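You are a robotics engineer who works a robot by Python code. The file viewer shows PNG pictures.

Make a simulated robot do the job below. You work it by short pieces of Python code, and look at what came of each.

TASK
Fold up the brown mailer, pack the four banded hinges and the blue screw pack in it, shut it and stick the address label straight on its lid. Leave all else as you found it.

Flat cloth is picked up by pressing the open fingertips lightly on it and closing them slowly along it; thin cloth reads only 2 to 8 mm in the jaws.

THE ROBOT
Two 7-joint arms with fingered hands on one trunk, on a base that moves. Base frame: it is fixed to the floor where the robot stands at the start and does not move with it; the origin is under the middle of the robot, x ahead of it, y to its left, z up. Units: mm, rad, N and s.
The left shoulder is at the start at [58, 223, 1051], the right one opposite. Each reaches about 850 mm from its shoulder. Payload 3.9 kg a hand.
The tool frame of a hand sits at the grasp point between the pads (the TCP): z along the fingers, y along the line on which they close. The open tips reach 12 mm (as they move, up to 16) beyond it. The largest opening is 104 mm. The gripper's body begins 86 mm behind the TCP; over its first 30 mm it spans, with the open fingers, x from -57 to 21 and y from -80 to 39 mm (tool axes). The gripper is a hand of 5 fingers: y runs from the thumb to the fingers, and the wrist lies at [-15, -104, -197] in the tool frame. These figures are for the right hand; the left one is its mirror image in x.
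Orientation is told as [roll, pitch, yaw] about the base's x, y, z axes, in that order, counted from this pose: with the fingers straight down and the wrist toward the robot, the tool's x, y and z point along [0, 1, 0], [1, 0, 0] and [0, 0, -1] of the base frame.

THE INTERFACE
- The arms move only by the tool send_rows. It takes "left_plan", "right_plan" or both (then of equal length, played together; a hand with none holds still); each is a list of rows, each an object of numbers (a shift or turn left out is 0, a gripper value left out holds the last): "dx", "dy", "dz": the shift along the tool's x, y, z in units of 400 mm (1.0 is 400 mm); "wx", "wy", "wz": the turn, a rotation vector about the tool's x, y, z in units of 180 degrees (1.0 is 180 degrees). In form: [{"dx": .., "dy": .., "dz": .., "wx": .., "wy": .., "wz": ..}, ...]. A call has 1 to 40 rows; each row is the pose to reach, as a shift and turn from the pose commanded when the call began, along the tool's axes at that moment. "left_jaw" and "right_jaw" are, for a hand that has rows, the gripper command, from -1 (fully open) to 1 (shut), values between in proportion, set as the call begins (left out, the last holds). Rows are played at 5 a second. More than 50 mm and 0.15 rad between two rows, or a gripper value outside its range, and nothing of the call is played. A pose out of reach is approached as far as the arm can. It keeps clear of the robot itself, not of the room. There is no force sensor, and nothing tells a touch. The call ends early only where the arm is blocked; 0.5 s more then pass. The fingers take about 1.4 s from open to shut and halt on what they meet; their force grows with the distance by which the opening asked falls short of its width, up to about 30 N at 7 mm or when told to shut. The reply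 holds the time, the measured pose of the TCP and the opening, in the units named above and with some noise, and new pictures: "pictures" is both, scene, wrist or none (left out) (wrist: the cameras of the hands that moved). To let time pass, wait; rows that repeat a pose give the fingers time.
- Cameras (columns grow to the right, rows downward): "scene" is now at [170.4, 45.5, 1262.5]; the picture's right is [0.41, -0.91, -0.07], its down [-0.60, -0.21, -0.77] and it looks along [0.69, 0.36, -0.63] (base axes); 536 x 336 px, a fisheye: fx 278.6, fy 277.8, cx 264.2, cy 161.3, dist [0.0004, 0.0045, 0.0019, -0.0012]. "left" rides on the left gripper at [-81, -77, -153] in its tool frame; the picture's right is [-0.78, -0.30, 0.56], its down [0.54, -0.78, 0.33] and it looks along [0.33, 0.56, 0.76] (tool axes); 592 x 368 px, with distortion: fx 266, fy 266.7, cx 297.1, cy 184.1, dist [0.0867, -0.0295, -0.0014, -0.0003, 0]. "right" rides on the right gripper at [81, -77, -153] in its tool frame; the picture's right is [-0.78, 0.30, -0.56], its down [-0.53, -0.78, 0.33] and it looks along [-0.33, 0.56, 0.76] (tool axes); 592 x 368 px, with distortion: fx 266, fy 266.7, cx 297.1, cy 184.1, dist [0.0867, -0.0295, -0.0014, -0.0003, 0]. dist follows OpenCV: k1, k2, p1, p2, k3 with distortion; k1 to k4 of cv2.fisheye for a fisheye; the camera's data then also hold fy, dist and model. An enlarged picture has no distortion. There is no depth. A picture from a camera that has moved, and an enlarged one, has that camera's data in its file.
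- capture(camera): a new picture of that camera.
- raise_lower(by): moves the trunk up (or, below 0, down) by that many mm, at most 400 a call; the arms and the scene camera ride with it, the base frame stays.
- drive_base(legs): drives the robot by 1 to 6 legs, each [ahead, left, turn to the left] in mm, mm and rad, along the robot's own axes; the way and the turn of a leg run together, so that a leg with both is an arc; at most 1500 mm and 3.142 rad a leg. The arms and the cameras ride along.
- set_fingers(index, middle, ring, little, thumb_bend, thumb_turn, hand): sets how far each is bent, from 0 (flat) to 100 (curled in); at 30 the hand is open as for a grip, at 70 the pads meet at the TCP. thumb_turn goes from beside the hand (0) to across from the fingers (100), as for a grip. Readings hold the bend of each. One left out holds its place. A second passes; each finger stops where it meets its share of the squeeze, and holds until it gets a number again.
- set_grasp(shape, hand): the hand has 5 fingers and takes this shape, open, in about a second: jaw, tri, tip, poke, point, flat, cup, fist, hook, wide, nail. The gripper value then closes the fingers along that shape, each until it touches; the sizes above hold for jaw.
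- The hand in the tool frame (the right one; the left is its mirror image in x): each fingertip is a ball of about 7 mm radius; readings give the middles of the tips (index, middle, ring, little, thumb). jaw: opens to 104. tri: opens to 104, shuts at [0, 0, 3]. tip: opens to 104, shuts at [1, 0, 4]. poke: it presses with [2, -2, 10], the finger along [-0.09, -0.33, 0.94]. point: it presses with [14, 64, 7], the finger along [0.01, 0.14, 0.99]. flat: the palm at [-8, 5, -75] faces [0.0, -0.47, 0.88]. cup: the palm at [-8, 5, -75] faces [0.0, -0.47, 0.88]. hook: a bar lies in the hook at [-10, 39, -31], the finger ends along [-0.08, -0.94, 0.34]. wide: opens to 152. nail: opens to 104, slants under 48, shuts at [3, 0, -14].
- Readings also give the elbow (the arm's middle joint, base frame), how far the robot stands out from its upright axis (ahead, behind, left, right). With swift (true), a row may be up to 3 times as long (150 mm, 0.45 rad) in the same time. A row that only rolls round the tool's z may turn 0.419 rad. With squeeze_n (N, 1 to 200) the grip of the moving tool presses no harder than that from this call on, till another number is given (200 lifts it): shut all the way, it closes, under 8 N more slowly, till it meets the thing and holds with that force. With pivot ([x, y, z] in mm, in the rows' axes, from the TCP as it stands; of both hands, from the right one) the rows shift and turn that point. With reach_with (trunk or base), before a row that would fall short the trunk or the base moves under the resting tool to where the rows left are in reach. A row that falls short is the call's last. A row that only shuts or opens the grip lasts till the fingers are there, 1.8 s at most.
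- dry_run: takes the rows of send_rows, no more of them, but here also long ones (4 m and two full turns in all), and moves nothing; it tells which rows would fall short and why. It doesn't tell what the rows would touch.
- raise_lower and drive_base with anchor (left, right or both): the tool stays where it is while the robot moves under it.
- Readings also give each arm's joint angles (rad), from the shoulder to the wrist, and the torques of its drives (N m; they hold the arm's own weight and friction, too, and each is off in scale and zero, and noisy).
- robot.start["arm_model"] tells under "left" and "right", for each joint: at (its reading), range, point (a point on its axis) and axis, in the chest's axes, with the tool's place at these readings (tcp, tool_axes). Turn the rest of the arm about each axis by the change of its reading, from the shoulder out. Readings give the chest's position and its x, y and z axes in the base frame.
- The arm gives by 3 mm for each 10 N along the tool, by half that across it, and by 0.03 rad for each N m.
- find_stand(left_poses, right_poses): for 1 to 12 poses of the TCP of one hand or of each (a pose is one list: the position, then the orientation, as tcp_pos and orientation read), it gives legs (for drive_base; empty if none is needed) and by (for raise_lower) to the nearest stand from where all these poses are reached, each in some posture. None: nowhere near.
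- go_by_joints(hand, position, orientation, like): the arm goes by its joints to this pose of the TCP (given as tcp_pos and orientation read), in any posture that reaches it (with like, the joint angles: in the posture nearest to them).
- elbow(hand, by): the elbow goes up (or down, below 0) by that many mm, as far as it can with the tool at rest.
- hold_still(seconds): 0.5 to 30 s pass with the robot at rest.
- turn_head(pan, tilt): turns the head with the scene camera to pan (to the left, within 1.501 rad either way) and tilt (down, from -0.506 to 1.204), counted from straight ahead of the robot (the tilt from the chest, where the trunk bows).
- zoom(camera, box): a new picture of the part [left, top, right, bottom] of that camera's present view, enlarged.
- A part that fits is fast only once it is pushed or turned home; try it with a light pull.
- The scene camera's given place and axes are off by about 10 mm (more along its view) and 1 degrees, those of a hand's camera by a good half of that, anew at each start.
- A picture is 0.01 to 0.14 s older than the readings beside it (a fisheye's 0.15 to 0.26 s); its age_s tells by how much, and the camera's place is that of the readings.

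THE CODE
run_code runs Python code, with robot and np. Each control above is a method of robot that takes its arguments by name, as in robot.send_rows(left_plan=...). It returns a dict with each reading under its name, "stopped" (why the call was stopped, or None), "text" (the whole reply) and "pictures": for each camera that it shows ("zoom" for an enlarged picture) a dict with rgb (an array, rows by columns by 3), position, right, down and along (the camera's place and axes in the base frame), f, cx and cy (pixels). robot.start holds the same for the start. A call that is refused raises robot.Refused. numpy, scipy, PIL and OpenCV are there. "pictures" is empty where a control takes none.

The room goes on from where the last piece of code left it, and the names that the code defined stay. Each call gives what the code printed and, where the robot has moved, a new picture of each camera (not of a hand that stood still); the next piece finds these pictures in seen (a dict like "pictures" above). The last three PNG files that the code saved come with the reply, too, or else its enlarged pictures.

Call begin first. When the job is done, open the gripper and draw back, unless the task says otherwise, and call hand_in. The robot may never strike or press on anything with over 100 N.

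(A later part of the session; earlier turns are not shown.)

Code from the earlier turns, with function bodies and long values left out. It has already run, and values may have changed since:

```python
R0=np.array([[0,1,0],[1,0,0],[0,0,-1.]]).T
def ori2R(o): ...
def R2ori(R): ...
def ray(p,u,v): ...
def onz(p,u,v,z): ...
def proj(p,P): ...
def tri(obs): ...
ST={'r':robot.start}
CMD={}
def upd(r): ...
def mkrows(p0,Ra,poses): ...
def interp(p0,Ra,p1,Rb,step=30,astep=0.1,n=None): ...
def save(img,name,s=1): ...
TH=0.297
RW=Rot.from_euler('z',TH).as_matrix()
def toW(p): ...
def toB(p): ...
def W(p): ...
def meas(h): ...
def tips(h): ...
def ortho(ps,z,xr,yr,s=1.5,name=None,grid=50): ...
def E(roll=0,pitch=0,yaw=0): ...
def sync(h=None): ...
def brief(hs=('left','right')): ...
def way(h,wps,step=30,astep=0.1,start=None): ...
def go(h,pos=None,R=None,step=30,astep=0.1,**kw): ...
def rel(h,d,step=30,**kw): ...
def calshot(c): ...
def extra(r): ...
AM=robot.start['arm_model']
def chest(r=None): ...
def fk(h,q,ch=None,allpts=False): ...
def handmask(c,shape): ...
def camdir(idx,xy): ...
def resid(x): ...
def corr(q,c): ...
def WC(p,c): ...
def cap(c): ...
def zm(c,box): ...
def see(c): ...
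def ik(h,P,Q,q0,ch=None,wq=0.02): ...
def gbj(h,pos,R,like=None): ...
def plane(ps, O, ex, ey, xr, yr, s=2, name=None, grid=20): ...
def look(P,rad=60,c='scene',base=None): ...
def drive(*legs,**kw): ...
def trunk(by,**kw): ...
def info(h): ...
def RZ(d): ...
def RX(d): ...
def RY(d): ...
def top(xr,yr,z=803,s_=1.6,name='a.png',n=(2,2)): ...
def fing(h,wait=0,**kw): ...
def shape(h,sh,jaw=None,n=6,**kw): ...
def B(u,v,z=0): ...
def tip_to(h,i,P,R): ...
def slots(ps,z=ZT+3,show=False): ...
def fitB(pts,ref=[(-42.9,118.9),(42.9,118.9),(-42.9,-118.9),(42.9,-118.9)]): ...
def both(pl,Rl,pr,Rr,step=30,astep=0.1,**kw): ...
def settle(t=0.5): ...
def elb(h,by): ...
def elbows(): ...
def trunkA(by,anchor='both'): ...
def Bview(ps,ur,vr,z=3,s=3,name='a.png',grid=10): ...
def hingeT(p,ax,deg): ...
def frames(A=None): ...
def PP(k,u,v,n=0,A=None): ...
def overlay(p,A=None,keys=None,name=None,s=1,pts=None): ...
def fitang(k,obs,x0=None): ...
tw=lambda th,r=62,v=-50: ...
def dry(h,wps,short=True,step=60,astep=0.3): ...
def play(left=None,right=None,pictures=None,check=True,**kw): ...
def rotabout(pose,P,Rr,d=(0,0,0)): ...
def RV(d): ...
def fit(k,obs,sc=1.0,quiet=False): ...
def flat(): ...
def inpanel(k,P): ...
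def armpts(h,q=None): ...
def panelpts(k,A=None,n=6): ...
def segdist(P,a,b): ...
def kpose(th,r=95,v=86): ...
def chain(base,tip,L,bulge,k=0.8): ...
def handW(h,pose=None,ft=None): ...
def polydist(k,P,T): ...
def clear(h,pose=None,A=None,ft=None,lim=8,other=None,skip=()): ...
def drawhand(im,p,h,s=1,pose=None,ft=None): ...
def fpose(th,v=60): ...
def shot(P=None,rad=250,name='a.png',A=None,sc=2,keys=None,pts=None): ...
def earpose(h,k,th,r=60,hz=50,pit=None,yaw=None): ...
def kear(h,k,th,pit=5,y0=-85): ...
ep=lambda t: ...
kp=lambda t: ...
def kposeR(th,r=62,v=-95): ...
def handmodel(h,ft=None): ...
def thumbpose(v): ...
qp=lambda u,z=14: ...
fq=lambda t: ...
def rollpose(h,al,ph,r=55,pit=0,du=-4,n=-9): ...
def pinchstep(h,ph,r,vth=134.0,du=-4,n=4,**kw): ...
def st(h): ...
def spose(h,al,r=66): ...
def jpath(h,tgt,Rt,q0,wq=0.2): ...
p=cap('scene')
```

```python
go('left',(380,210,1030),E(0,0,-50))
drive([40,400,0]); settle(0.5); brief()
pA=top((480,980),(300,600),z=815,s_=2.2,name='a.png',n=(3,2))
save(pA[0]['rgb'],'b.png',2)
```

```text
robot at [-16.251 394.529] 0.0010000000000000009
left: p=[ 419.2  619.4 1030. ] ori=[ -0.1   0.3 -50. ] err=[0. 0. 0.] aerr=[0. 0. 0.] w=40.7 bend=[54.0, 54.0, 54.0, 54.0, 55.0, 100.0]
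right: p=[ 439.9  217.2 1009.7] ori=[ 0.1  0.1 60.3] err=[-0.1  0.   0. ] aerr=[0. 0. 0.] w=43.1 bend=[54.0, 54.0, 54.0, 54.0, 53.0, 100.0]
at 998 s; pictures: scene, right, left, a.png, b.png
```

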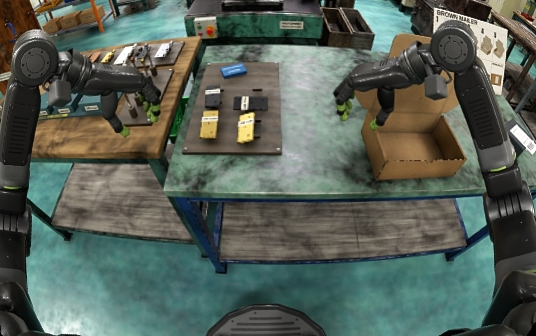

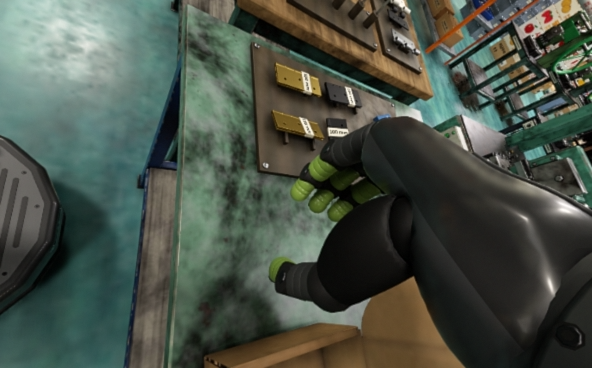

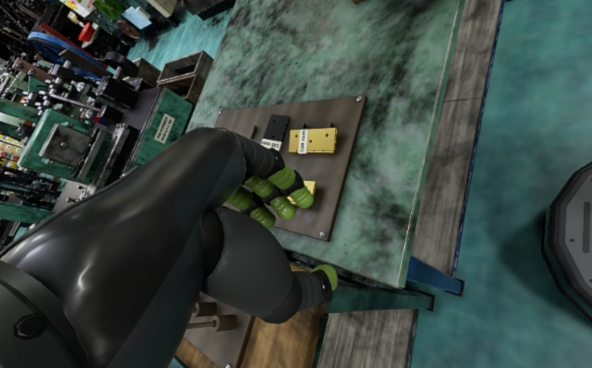

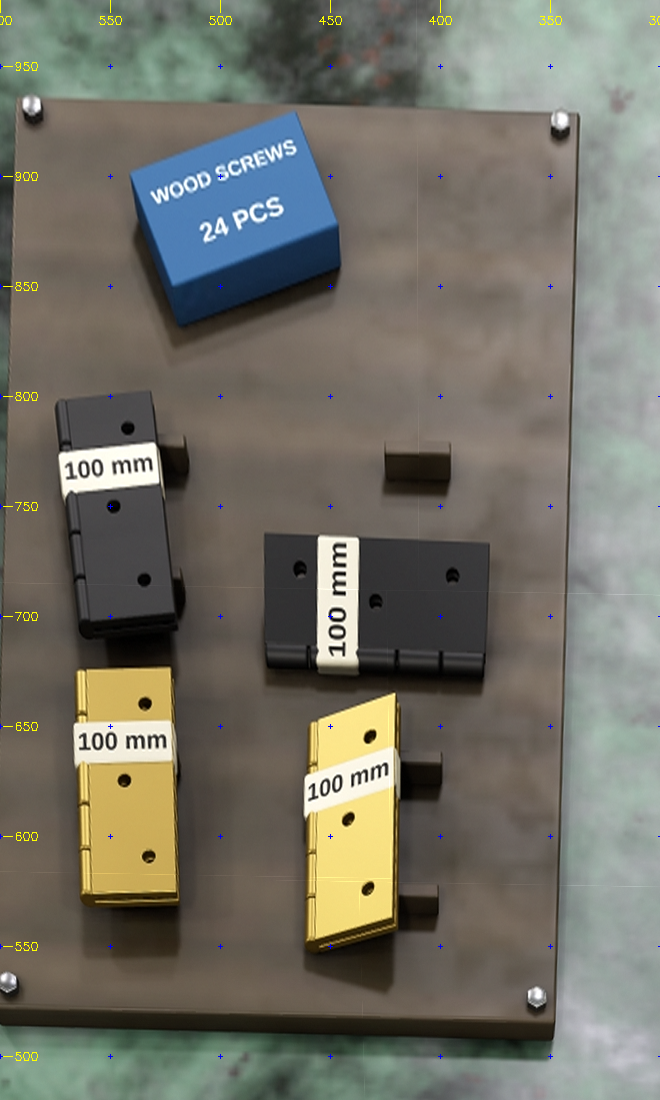

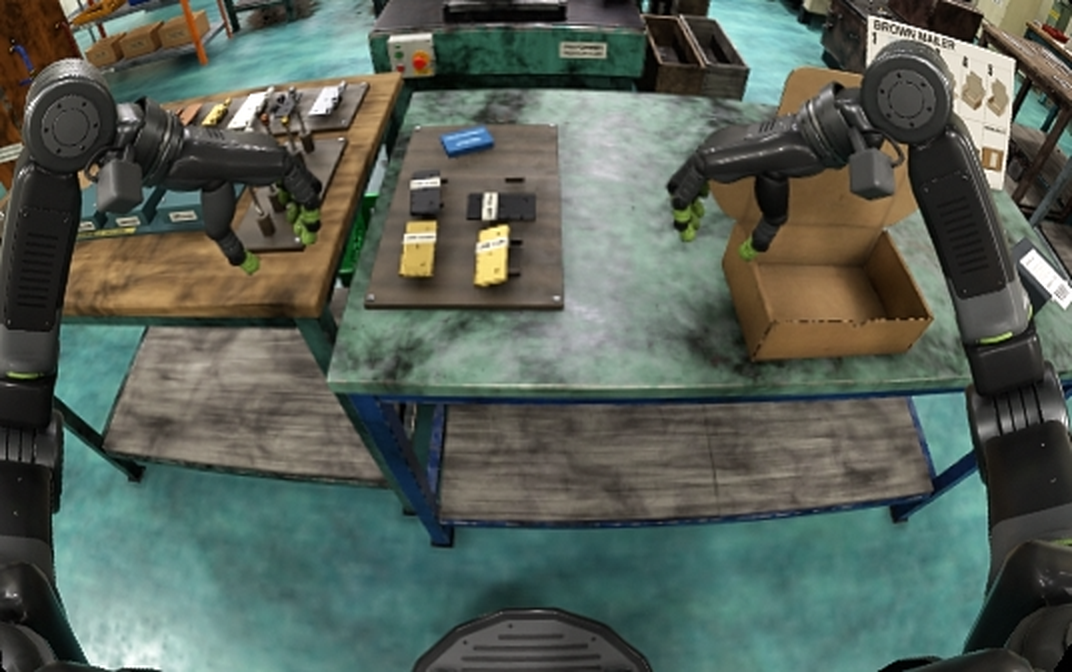

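```python
go('right',(470,270,960),E(0,-10,80)); settle(0.8)
s=cap('scene'); rc=cap('right')
zs1=look((660,490,820),150,'scene',s); zr1=look((660,490,820),150,'right',rc)
save(zs1['rgb'],'a.png',2); save(zr1['rgb'],'b.png',2); print(zs1['rgb'].shape,zr1['rgb'].shape,rc['position'],s['position'])
```

```text
(536, 536, 3) (373, 592, 3) [ 377.225  182.689 1091.02 ] [  81.392  393.105 1353.183]
at 1000 s; pictures: scene, right, a.png, b.png
```

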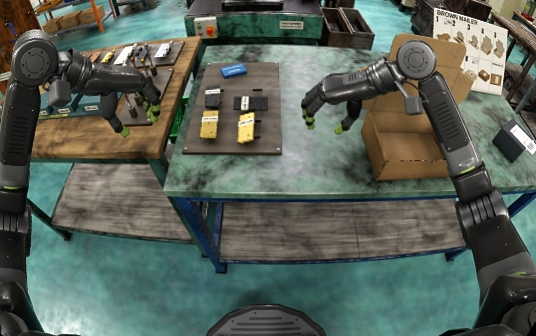

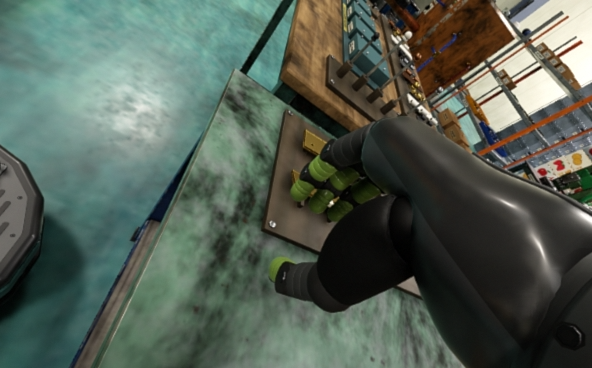

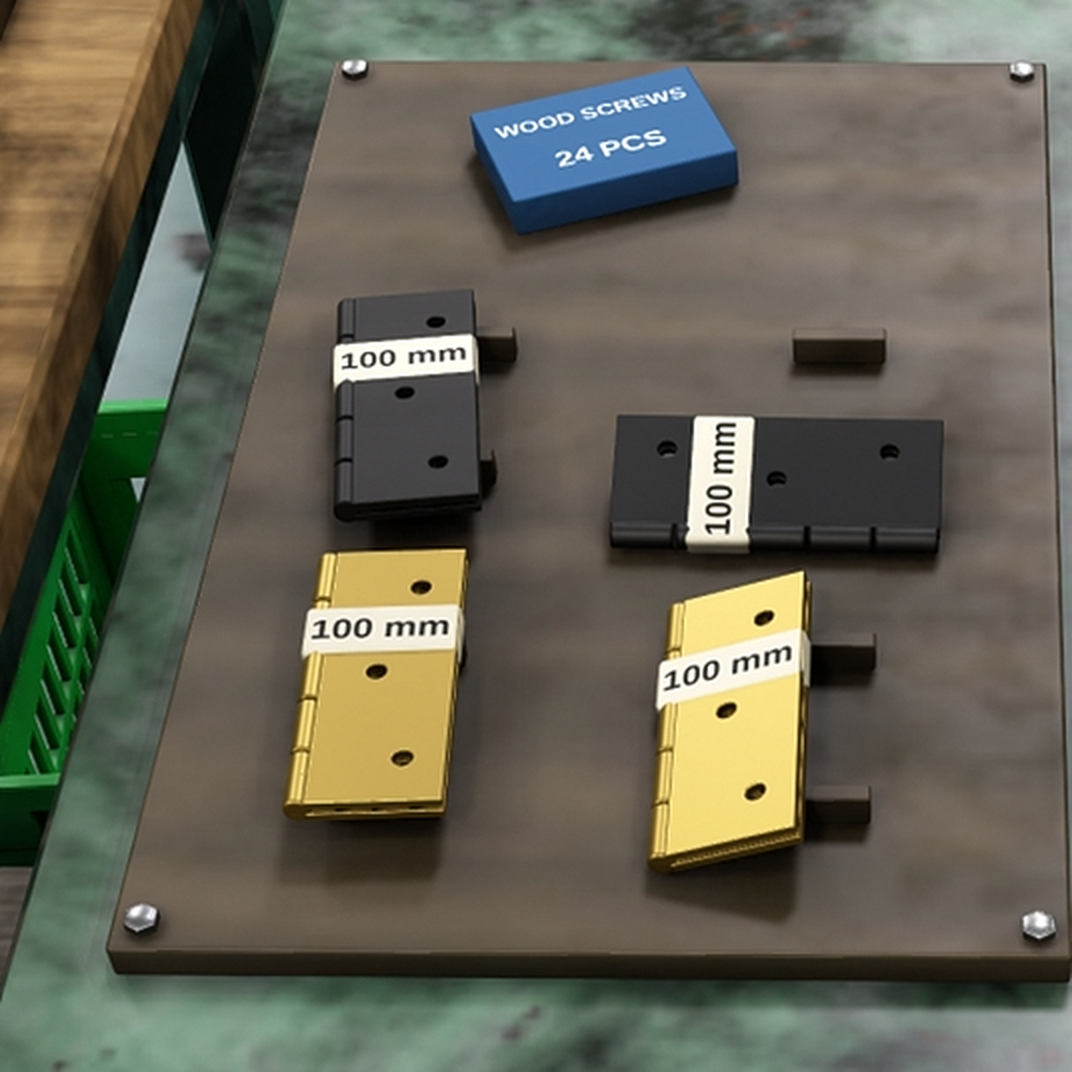

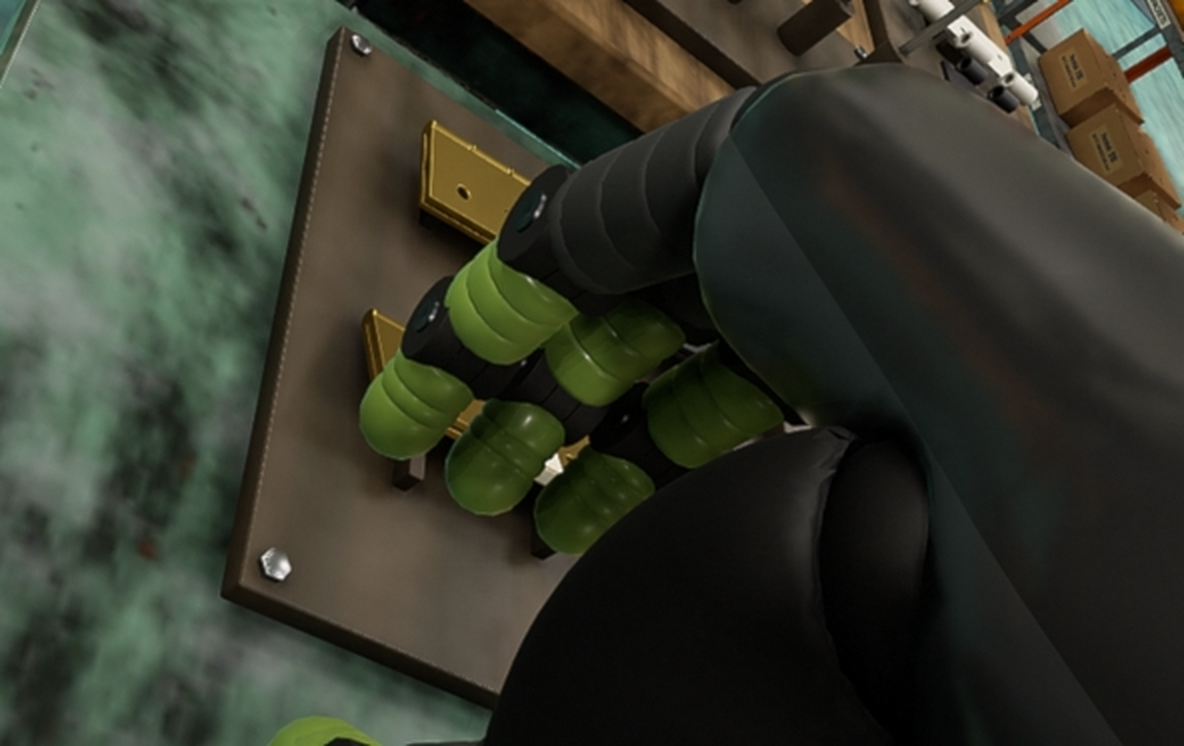

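```python
def camat(h,pos,R,ref=None):
    ref=ref or CAMREF[h]; p0,R0_=ref['pose']; M=R@R0_.T
    q=dict(ref); q['position']=np.array(pos)+M@(ref['position']-p0)
    for k in ('right','down','along'): q[k]=M@ref[k]
    return q
CAMREF={}
for h in ('left','right'):
    c=cap(h); c['pose']=meas(h); CAMREF[h]=c
TP=np.array([[560,560,820],[560,420,820],[800,560,820],[700,380,820],[900,480,830]])
for pos,R_ in [((560,300,960),E(0,0,20)),((600,330,960),E(0,0,30)),((650,330,960),E(0,0,45)),((700,380,970),E(0,0,50)),((620,380,970),E(0,10,20))]:
    print(pos,proj(camat('right',pos,R_),TP).round().tolist(),clear('right',(np.array(pos,float),R_),lim=30),dry('right',[(pos,R_)]))
```

```text
(560, 300, 960) [[33.0, 45.0], [145.0, 167.0], [224.0, 11.0], [260.0, 138.0], [298.0, 39.0]] [] [4] every row is in reach
(600, 330, 960) [[56.0, 70.0], [140.0, 199.0], [253.0, 52.0], [268.0, 178.0], [322.0, 83.0]] [] [3] every row is in reach
(650, 330, 960) [[63.0, 54.0], [99.0, 191.0], [271.0, 78.0], [251.0, 201.0], [337.0, 121.0]] [] [4] every row is in reach
(700, 380, 970) [[23.0, 94.0], [35.0, 252.0], [261.0, 117.0], [221.0, 256.0], [330.0, 162.0]] [] [5] right hand would fall short: row 5 (row 5: joint 4 at its end (1 is at the shoulder); short by 19.0 mm and 0.035 rad; the last pose is in reach with the trunk moved by -100.0 mm; with reach_with the robot looks for a place from which the rows are in reach)
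(620, 380, 970) [[50.0, 128.0], [161.0, 246.0], [248.0, 43.0], [279.0, 192.0], [329.0, 64.0]] [] [4] every row is in reach
at 1000 s; pictures: scene
```

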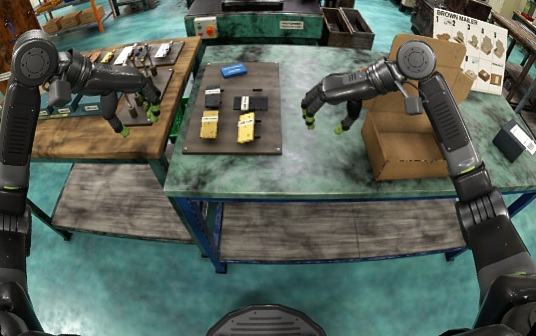

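```python
go('right',(600,330,960),E(0,0,30)); settle(0.8); elbows()
rc=cap('right')
zr1=look((615,490,820),105,'right',rc); zr2=look((790,480,820),135,'right',rc)
save(zr1['rgb'],'a.png',2); save(zr2['rgb'],'b.png',2); print(zr1['rgb'].shape,zr2['rgb'].shape,rc['position'])
```

```text
elbows [ 196.  846. 1018.] [ 297.  103. 1023.]
(373, 592, 3) (373, 592, 3) [ 494.254  356.895 1106.136]
at 1003 s; pictures: scene, right, a.png, b.png
```

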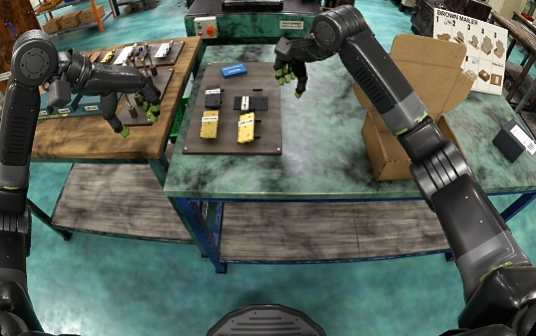

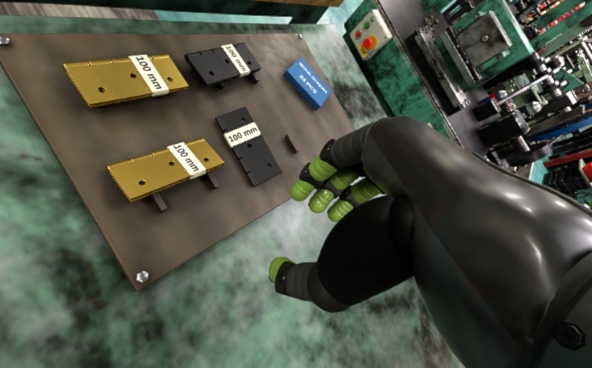

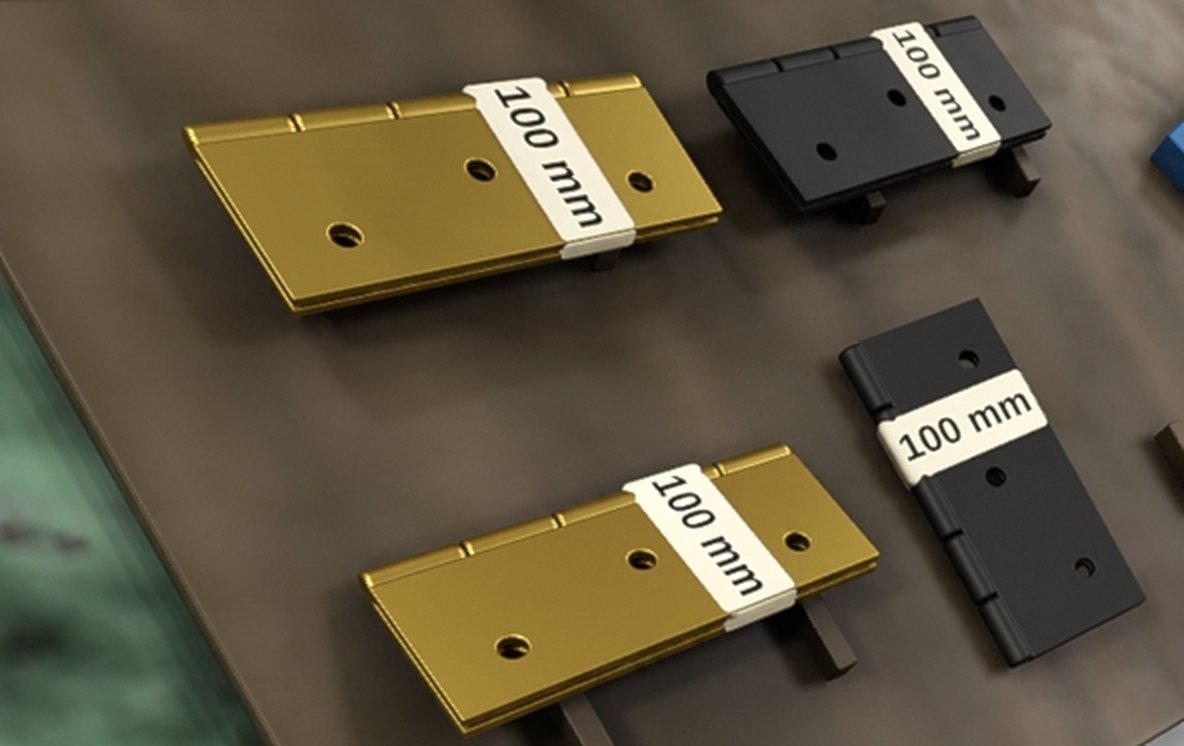

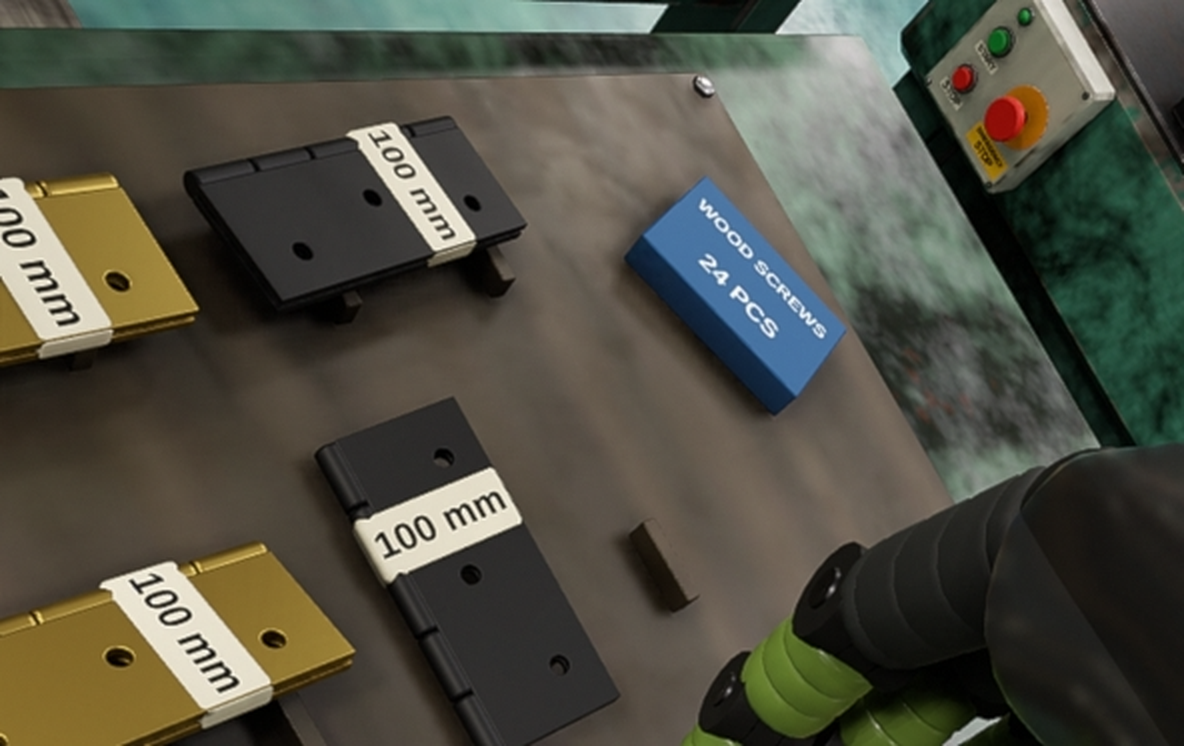

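```python
def T2(*obs):
    X,e=tri([(p,(u+0.5)/2-0.5,(v+0.5)/2-0.5) for p,u,v in obs]); return X,e
D={'A':[((402,758),zr1,(345,235)),((376,671),zr1,(480,170)),((421,587),zr1,(641,181)),((444,803),zr1,(297,302)),((467,549),zr1,(722,208)),((292,803),zr1,(188,131)),((329,553),zr1,(635,76))],
'Bq':[((756,791),zr1,(513,647)),((726,710),zr1,(642,559)),((764,617),zr1,(798,541)),((802,822),zr1,(466,725)),((805,571),zr1,(879,553)),((657,855),zr1,(364,576)),((678,604),zr1,(784,447))],
'C':[((438,462),zr2,(303,251)),((404,392),zr2,(372,198)),((436,322),zr2,(472,203)),((480,495),zr2,(282,302)),((472,290),zr2,(526,224)),((342,503),zr2,(190,174)),((347,299),zr2,(449,118))],
'D':[((667,449),zr1,(968,358)),((776,478),zr1,(995,476)),((889,452),zr1,(1085,567)),((618,415),zr1,(978,298)),((943,421),zr1,(1145,598)),((611,530),zr1,(845,352)),((940,535),zr1,(1016,660))],
'P':[((471,115),zr2,(706,177)),((689,68),zr2,(847,327)),((737,148),zr2,(794,398)),((513,201),zr2,(641,235)),((523,234),zr2,(626,258)),((739,182),zr2,(776,415))],
'rib':[((793,329),zr2,(655,519)),((886,329),zr2,(698,597)),((793,363),zr2,(629,539)),((886,363),zr2,(674,611)),((354,67),zr2,(704,86))]}
PT={}
for k,v in D.items():
    print(k); PT[k]=[]
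    for a,p_,b in v:
        X,e=T2((zs1,*a),(p_,*b)); PT[k].append(X); print('  ',X.round(1),e)
    PT[k]=np.array(PT[k])
```

```text
A
   [581.8 530.8 825.5] [1.1, 1.1]
   [615.6 541.5 825.7] [1.1, 1.1]
   [650.3 532.4 825.5] [1.3, 1.3]
   [566.9 518.3 823.5] [1.5, 1.5]
   [665.8 520.5 826.5] [1.7, 1.7]
   [565.5 559.  825.8] [1.3, 1.3]
   [663.6 560.5 827.3] [1.4, 1.4]
Bq
   [567.9 432.7 824.8] [1.0, 1.0]
   [602.5 442.1 821. ] [1.0, 1.0]
   [637.2 432.  823.6] [1.1, 1.1]
   [551.5 419.8 830.1] [1.1, 1.1]
   [653.  420.5 826.9] [1.3, 1.3]
   [552.4 459.9 816.9] [1.3, 1.3]
   [651.1 458.2 816.5] [1.3, 1.3]
C
   [705.6 532.7 825.5] [1.3, 1.3]
   [737.9 546.1 826.1] [1.1, 1.1]
   [772.3 539.5 826.6] [1.4, 1.4]
   [690.3 518.6 825.4] [1.4, 1.4]
   [788.4 529.4 826.7] [1.4, 1.4]
   [684.9 559.  827.6] [1.1, 1.1]
   [780.6 568.3 829.4] [1.2, 1.2]
D
   [711.7 463.5 824.1] [1.4, 1.4]
   [701.4 429.8 820.4] [1.1, 1.1]
   [712.  395.2 820.8] [1.0, 1.0]
   [723.6 478.6 827.6] [1.2, 1.2]
   [722.8 378.6 823.7] [1.2, 1.2]
   [682.5 479.  816.9] [0.5, 0.5]
   [677.4 380.6 817.9] [1.3, 1.3]
P
   [890.5 538.9 823.7] [1.4, 1.4]
   [907.8 463.1 830.5] [2.1, 2.1]
   [864.1 445.4 826.2] [0.8, 0.8]
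   [839.5 520.3 823.9] [1.1, 1.1]
   [838.5 518.6 812.4] [1.9, 1.9]
   [870.  446.2 809.6] [1.6, 1.6]
rib
   [783.7 426.1 812.6] [1.1, 1.1]
   [780.1 395.8 814.8] [1.2, 1.2]
   [779.5 426.2 801.7] [0.6, 0.6]
   [778.8 396.4 802.4] [1.6, 1.6]
   [938.3 587.  812.3] [1.2, 1.2]
at 1003 s; pictures: none, as the robot has not moved
```

```python
print(chest()[0],[a.round() for a in armpts('right',np.array(ST['r']['right_joint angles']))])
def fs(h,poses):
    r=robot.find_stand(**{h+'_poses':[[float(x) for x in list(toB(p))+list(R2ori(RW@R_))] for p,R_ in poses]})
    return r['text'].split('\n')[0][:300]
for h,ps in [('right',[((610,541,824),E(0,0,90))]),('right',[((731,546,824),E(0,0,96))]),('left',[((731,546,824),E(0,0,-84))]),('right',[((700,429,822),E(0,0,0))]),('right',[((874,492,822),E(0,0,19))]),('left',[((874,492,822),E(0,0,19))])]:
    print(h,ps[0][0],fs(h,ps))
```

```text
[ -34.144  397.914 1159.6  ] [array([   5.,  173., 1158.]), array([ 296.,  100., 1024.]), array([ 513.,  265., 1156.])]
right (610, 541, 824) legs: [[150.0, 150.0, 0.0]]
right (731, 546, 824) legs: [[150.0, 75.0, 0.0], [0.0, 0.0, 0.262]]
left (731, 546, 824) legs: [[150.0, 0.0, 0.0]]
right (700, 429, 822) legs: [[150.0, 75.0, 0.0]]
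right (874, 492, 822) legs: [[150.0, 150.0, 0.0], [0.0, 0.0, 0.262]]
left (874, 492, 822) legs: [[150.0, 0.0, 0.0], [0.0, 0.0, -0.262]]
at 1003 s; pictures: scene
```

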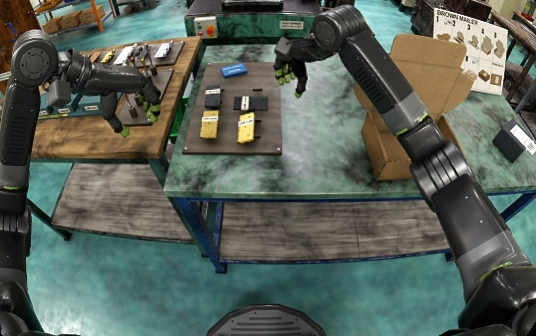

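```python
s=cap('scene')
for u,v,z in ((440,542,0),(903,520,0),(700,522,150),(560,524,150)): print(onz(s,u/2,v/2,z).round())
def rpose():
    x,y,t=ST['r']['robot x, y, heading']; return np.r_[toW([x,y,0])[:2],t-TH]
def RB(x,y,z):
    q=rpose(); return np.array([q[0],q[1],0])+RZ(np.degrees(q[2]))@np.array([x,y,z],float)
def stand(x,y,t,first='move'):
    q=rpose(); d=np.array([x-q[0],y-q[1],0]); dt=t-q[2]
    db=(RZ(np.degrees(q[2])).T@d)[:2]
    if abs(dt)>1e-3:
        V=np.array([[np.sin(dt),-(1-np.cos(dt))],[1-np.cos(dt),np.sin(dt)]])/dt; db=np.linalg.solve(V,db)
    drive([db[0],db[1],dt])
def chestat(x,y,t):
    q=rpose(); c,C=chest(); M=RZ(np.degrees(t-q[2])); return np.array([x,y,0])+M@(c-np.array([q[0],q[1],0])),M@C
q0=[0.8,1.0,-0.3,1.85,1.6,-1.6,-0.4]
GR={'A':((610,541.3,825),E(0,0,91)),'Bq':((597,441,823),E(-10,0,0)@R0.T@E(0,0,90)),'C':((731,546,825),E(0,0,96)),'D':((700,429,822),E(0,-10,0)),'P':((874,492,822),E(0,0,19))}
for sp in [(70,520,0.5),(70,480,0.5),(70,560,0.4),(70,470,0.7)]:
    print(sp)
    for k,(p_,R_) in GR.items():
        q,e1,e2=ik('right',np.array(p_,float),R_,q0,chestat(*sp)); print('  ',k,q.round(2),round(e1,1),round(e2,1),fk('right',q,chestat(*sp),True)[2][3].round())
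print(AM['right']['range'])
```

```text
[432. 617.   0.]
[ 389. -661.    0.]
[422.  10. 150.]
[435. 329. 150.]
(70, 520, 0.5)
   A [ 0.63  0.77 -0.51  1.62  1.33 -1.29 -0.69] 0.0 0.0 [431. 213. 965.]
   Bq [ 0.51  0.98 -0.44  1.74  1.36 -1.36 -0.68] 0.0 0.0 [411. 149. 996.]
   C [ 1.01  0.56 -0.57  0.87  1.37 -1.41 -1.19] 0.0 0.0 [ 486.  308. 1009.]
   D [ 0.33  0.73 -0.28  1.86  0.17 -1.34  0.9 ] 0.0 0.0 [373. 190. 924.]
   P [ 1.13  0.52 -0.68  0.63  0.75 -0.92  0.12] 0.0 0.0 [ 499.  332. 1035.]
(70, 480, 0.5)
   A [ 0.71  0.68 -0.57  1.57  1.27 -1.29 -0.65] 0.0 0.0 [441. 206. 961.]
   Bq [ 0.6   0.89 -0.52  1.72  1.29 -1.39 -0.62] 0.0 0.0 [425. 140. 984.]
   C [ 1.07  0.48 -0.6   0.79  1.34 -1.37 -1.17] 0.0 0.0 [ 491.  299. 1015.]
   D [ 0.58  0.86 -0.68  1.82  0.23 -1.35  1.18] 0.0 0.0 [421. 148. 972.]
   P [ 1.2   0.42 -0.74  0.51  0.74 -0.88  0.15] 0.0 0.0 [ 502.  326. 1047.]
(70, 560, 0.4)
   A [ 0.69  0.73 -0.54  1.56  1.35 -1.34 -0.79] 0.0 0.0 [408. 235. 965.]
   Bq [ 0.59  0.93 -0.49  1.67  1.37 -1.41 -0.79] 0.0 0.0 [386. 175. 992.]
   C [ 1.08  0.48 -0.6   0.74  1.37 -1.44 -1.3 ] 0.0 0.0 [ 473.  338. 1020.]
   D [ 0.48  0.87 -0.53  1.81  0.29 -1.23  1.  ] 0.0 0.0 [370. 183. 965.]
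   P [ 1.24  0.4  -0.75  0.41  0.87 -0.84 -0.05] 0.0 0.0 [ 488.  372. 1058.]
(70, 470, 0.7)
   A [ 0.46  0.92 -0.38  1.74  1.32 -1.2  -0.55] 0.0 0.0 [469. 183. 977.]
   Bq [ 0.24  1.19 -0.3   1.87  1.41 -1.18 -0.52] 0.0 0.0 [ 457.  112. 1036.]
   C [ 0.84  0.76 -0.47  1.09  1.41 -1.35 -1.03] 0.0 0.0 [511. 268. 997.]
   D [ 0.18  0.95 -0.26  1.96  0.2  -1.39  1.19] 0.0 0.0 [433. 142. 966.]
   P [ 0.95  0.75 -0.58  0.91  0.7  -1.01  0.33] 0.0 0.0 [ 523.  283. 1016.]
[[-1.15192, 2.96706], [-0.40143, 2.56563], [-2.56563, 2.56563], [0.03491, 2.51327], [-2.86234, 2.86234], [-2.00713, 2.00713], [-3.00197, 3.00197]]
at 1003 s; pictures: none, as the robot has not moved
```

```python
def RE(r,p,y): return RZ(np.degrees(rpose()[2]))@E(r,p,y)
print(dry('left',[(RB(310,200,1020),RE(0,0,-50))]))
both(RB(310,200,1020),RE(0,0,-50),RB(450,-120,980),RE(0,0,70)); settle(0.5); elbows()
stand(75,510,0.5); brief(); elbows()
go('right',(610,541,900),E(0,0,91),right_jaw=-0.25); settle(1.0); brief(['right']); elbows(); print(ST['r']['right_joint angles'])
rc=cap('right'); s=cap('scene')
zr1=look((615,520,830),105,'right',rc); zs2=look((615,500,850),130,'scene',s)
overlay(zr1,keys=['B'],name='a.png',s=2,pts=list(PT['A'])+list(PT['Bq'])); overlay(zs2,keys=['B'],name='b.png',s=2,pts=list(PT['A'])+list(PT['Bq']));
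```

```text
[3] every row is in reach
elbows [ 136.  879. 1012.] [ 233.    2. 1000.]
robot at [ 72.806 511.591] 0.516
left: p=[ 247.3  837.  1019.7] ori=[  0.    0.  -20.6] err=[0. 0. 0.] aerr=[0. 0. 0.] w=40.7 bend=[54.0, 54.0, 54.0, 54.0, 55.0, 100.0]
right: p=[524.9 627.4 978.6] ori=[-0.2 -0.3 99.4] err=[0. 0. 0.] aerr=[0. 0. 0.] w=43.1 bend=[54.0, 54.0, 54.0, 54.0, 53.0, 100.0]
elbows [ -30. 1008. 1009.] [485. 289. 998.]
right: p=[611.9 542.6 900.6] ori=[ 0.   0.3 91. ] err=[1.9 1.6 0.6] aerr=[-0.3 -0.  -0. ] w=62.5 bend=[46.0, 45.0, 45.0, 45.0, 47.0, 100.0]
elbows [ -30. 1008. 1009.] [453. 218. 984.]
[0.731, 0.78, -0.447, 1.712, 1.347, -1.45, -0.56]
at 1012 s; pictures: scene, right, left, a.png, b.png
```

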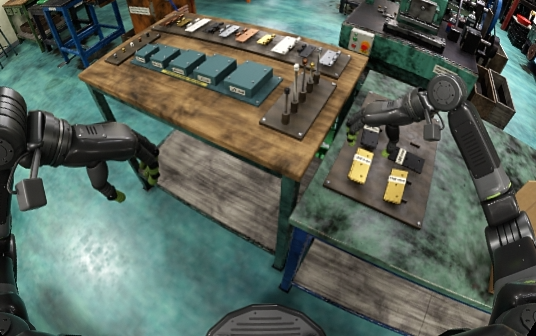

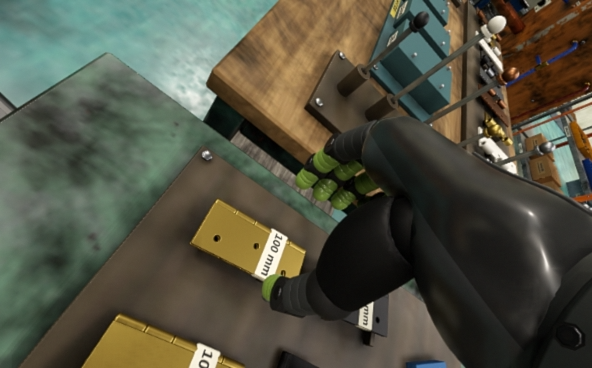

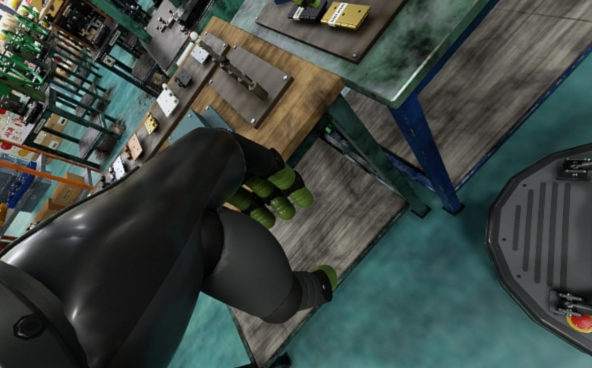

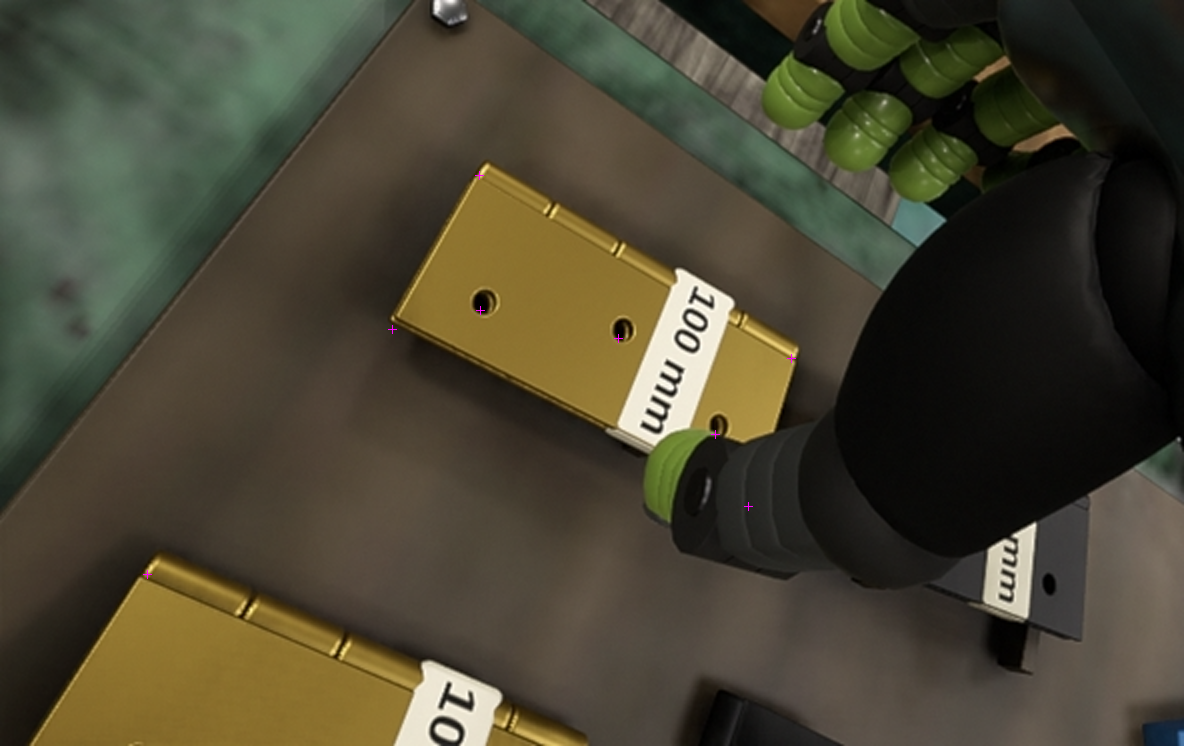

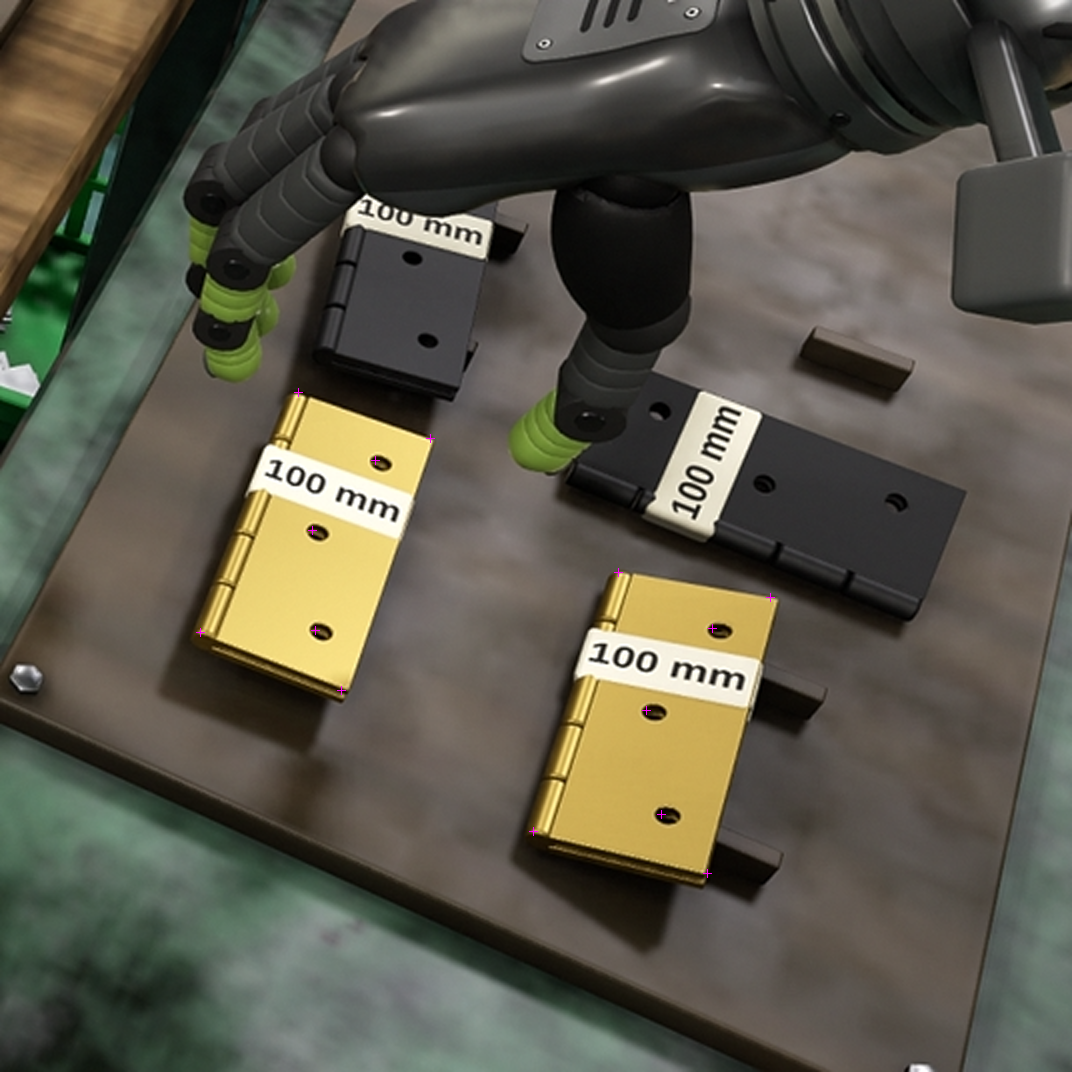

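```python
r=upd(robot.turn_head(pan=-0.5,tilt=0.85))
go('right',(611,541.3,845),None); settle(0.5)
go('right',(611,541.3,825),None,step=8); settle(0.6); brief(['right']); print(tips('right').round(1))
go('right',None,None,right_jaw=1,squeeze_n=25); settle(1.2); brief(['right']); print(tips('right').round(1))
rel('right',[0,0,25],step=8); settle(0.5); brief(['right'])
rc=cap('right'); s=cap('scene')
save(look(CMD['right'][0],80,'right',rc)['rgb'],'a.png',1.5); save(look(CMD['right'][0],90,'scene',s)['rgb'],'b.png',1.5)
```

```text
right: p=[611.  541.4 825.9] ori=[ 0.   0.3 91. ] err=[-0.   0.1  0.9] aerr=[-0.3 -0.  -0. ] w=62.5 bend=[46.0, 45.0, 45.0, 45.0, 47.0, 100.0]
[[604.4 580.4 821.7]
 [621.4 580.9 821.7]
 [638.  581.  825.5]
 [652.3 584.5 837.8]
 [611.5 501.7 823.4]]
right: p=[611.  541.4 825.8] ori=[ 0.   0.3 91. ] err=[-0.   0.1  0.8] aerr=[-0.3 -0.  -0. ] w=35.5 bend=[55.0, 56.0, 56.0, 60.0, 55.0, 100.0]
[[604.6 568.3 821.5]
 [621.9 567.3 822.3]
 [637.8 567.1 825.6]
 [652.8 565.  837.2]
 [611.1 514.5 823.6]]
right: p=[611.1 541.4 851. ] ori=[ 0.   0.3 91. ] err=[0.1 0.1 1. ] aerr=[-0.3 -0.  -0. ] w=35.4 bend=[56.0, 55.0, 56.0, 60.0, 55.0, 100.0]
at 1021 s; pictures: scene, right, a.png, b.png
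```

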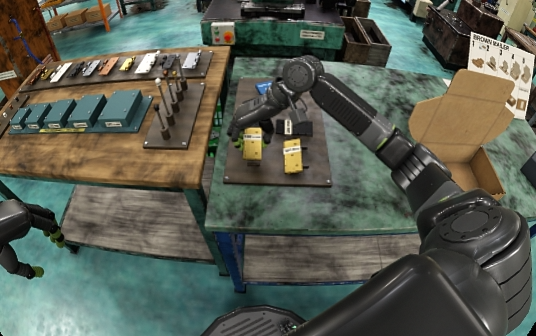

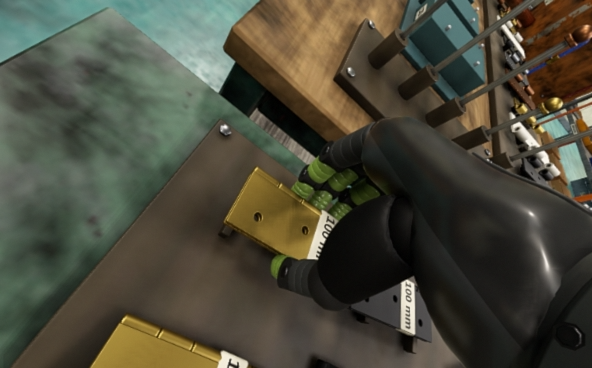

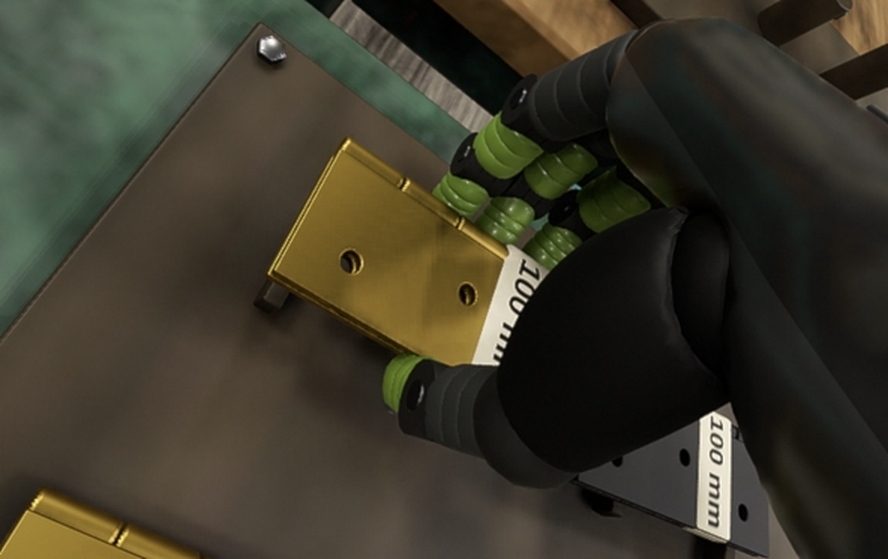

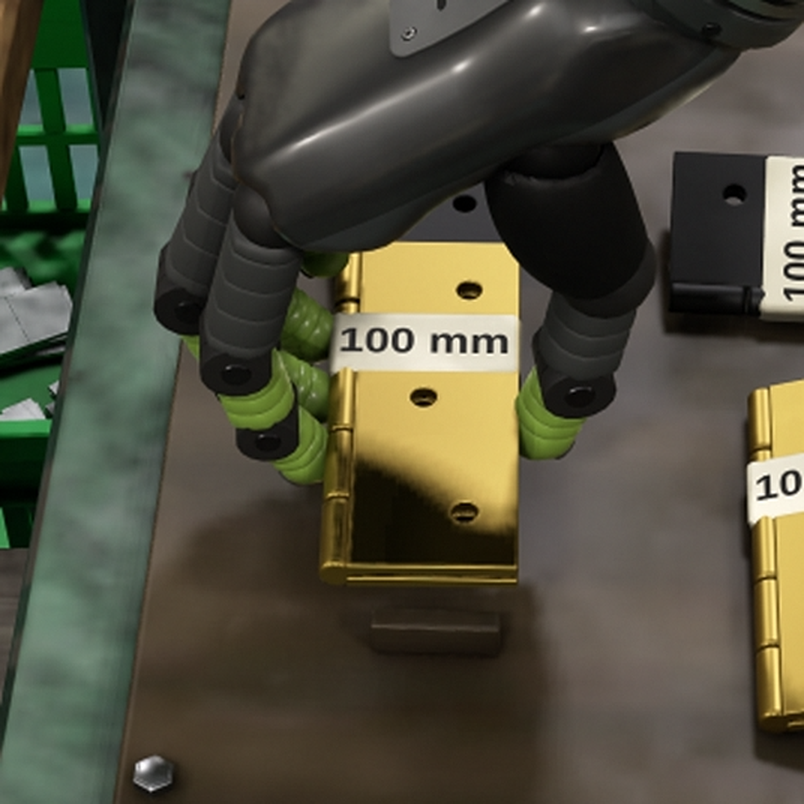

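```python
za=look(CMD['right'][0],80,'right',rc); zb=look(CMD['right'][0],90,'scene',s)
def T15(*obs): return tri([(p,(u+0.5)/1.5-0.5,(v+0.5)/1.5-0.5) for p,u,v in obs])
for a,b in (((351,261),(464,511)),((468,293),(423,397)),((272,272),(518,566)),((348,141),(331,567))):
    X,e=T15((za,*a),(zb,*b)); print(X.round(1),e,(X-meas('right')[0]).round(1))
def tobox():
    go('right',np.r_[CMD['right'][0][:2],930],None,step=20)
    go('right',RB(450,-170,960),RE(0,0,70),step=25)
    stand(20,170,0)
tobox(); brief(['right']); elbows()
z1=shot(B(0,0,40),190,'a.png',keys=['B','F','K','PL','PR','L'])
```

```text
[581.5 529.7 852.8] [1.4, 1.4] [-29.6 -11.7   1.8]
[614.5 539.6 854.2] [1.7, 1.7] [ 3.5 -1.8  3.2]
[566.1 517.3 852.2] [1.0, 1.0] [-45.  -24.1   1.2]
[566.  558.7 852.3] [1.8, 1.8] [-45.1  17.3   1.3]
robot at [ 22.565 165.648] 0.0010000000000000009
right: p=[471.7  -6.5 962.4] ori=[ 0.1  0.1 70. ] err=[0. 0. 0.] aerr=[0. 0. 0.] w=34.7 bend=[56.0, 56.0, 56.0, 60.0, 55.0, 100.0]
elbows [ 179.  647. 1013.] [ 245. -259.  997.]
at 1027 s; pictures: scene, right, left, a.png
```

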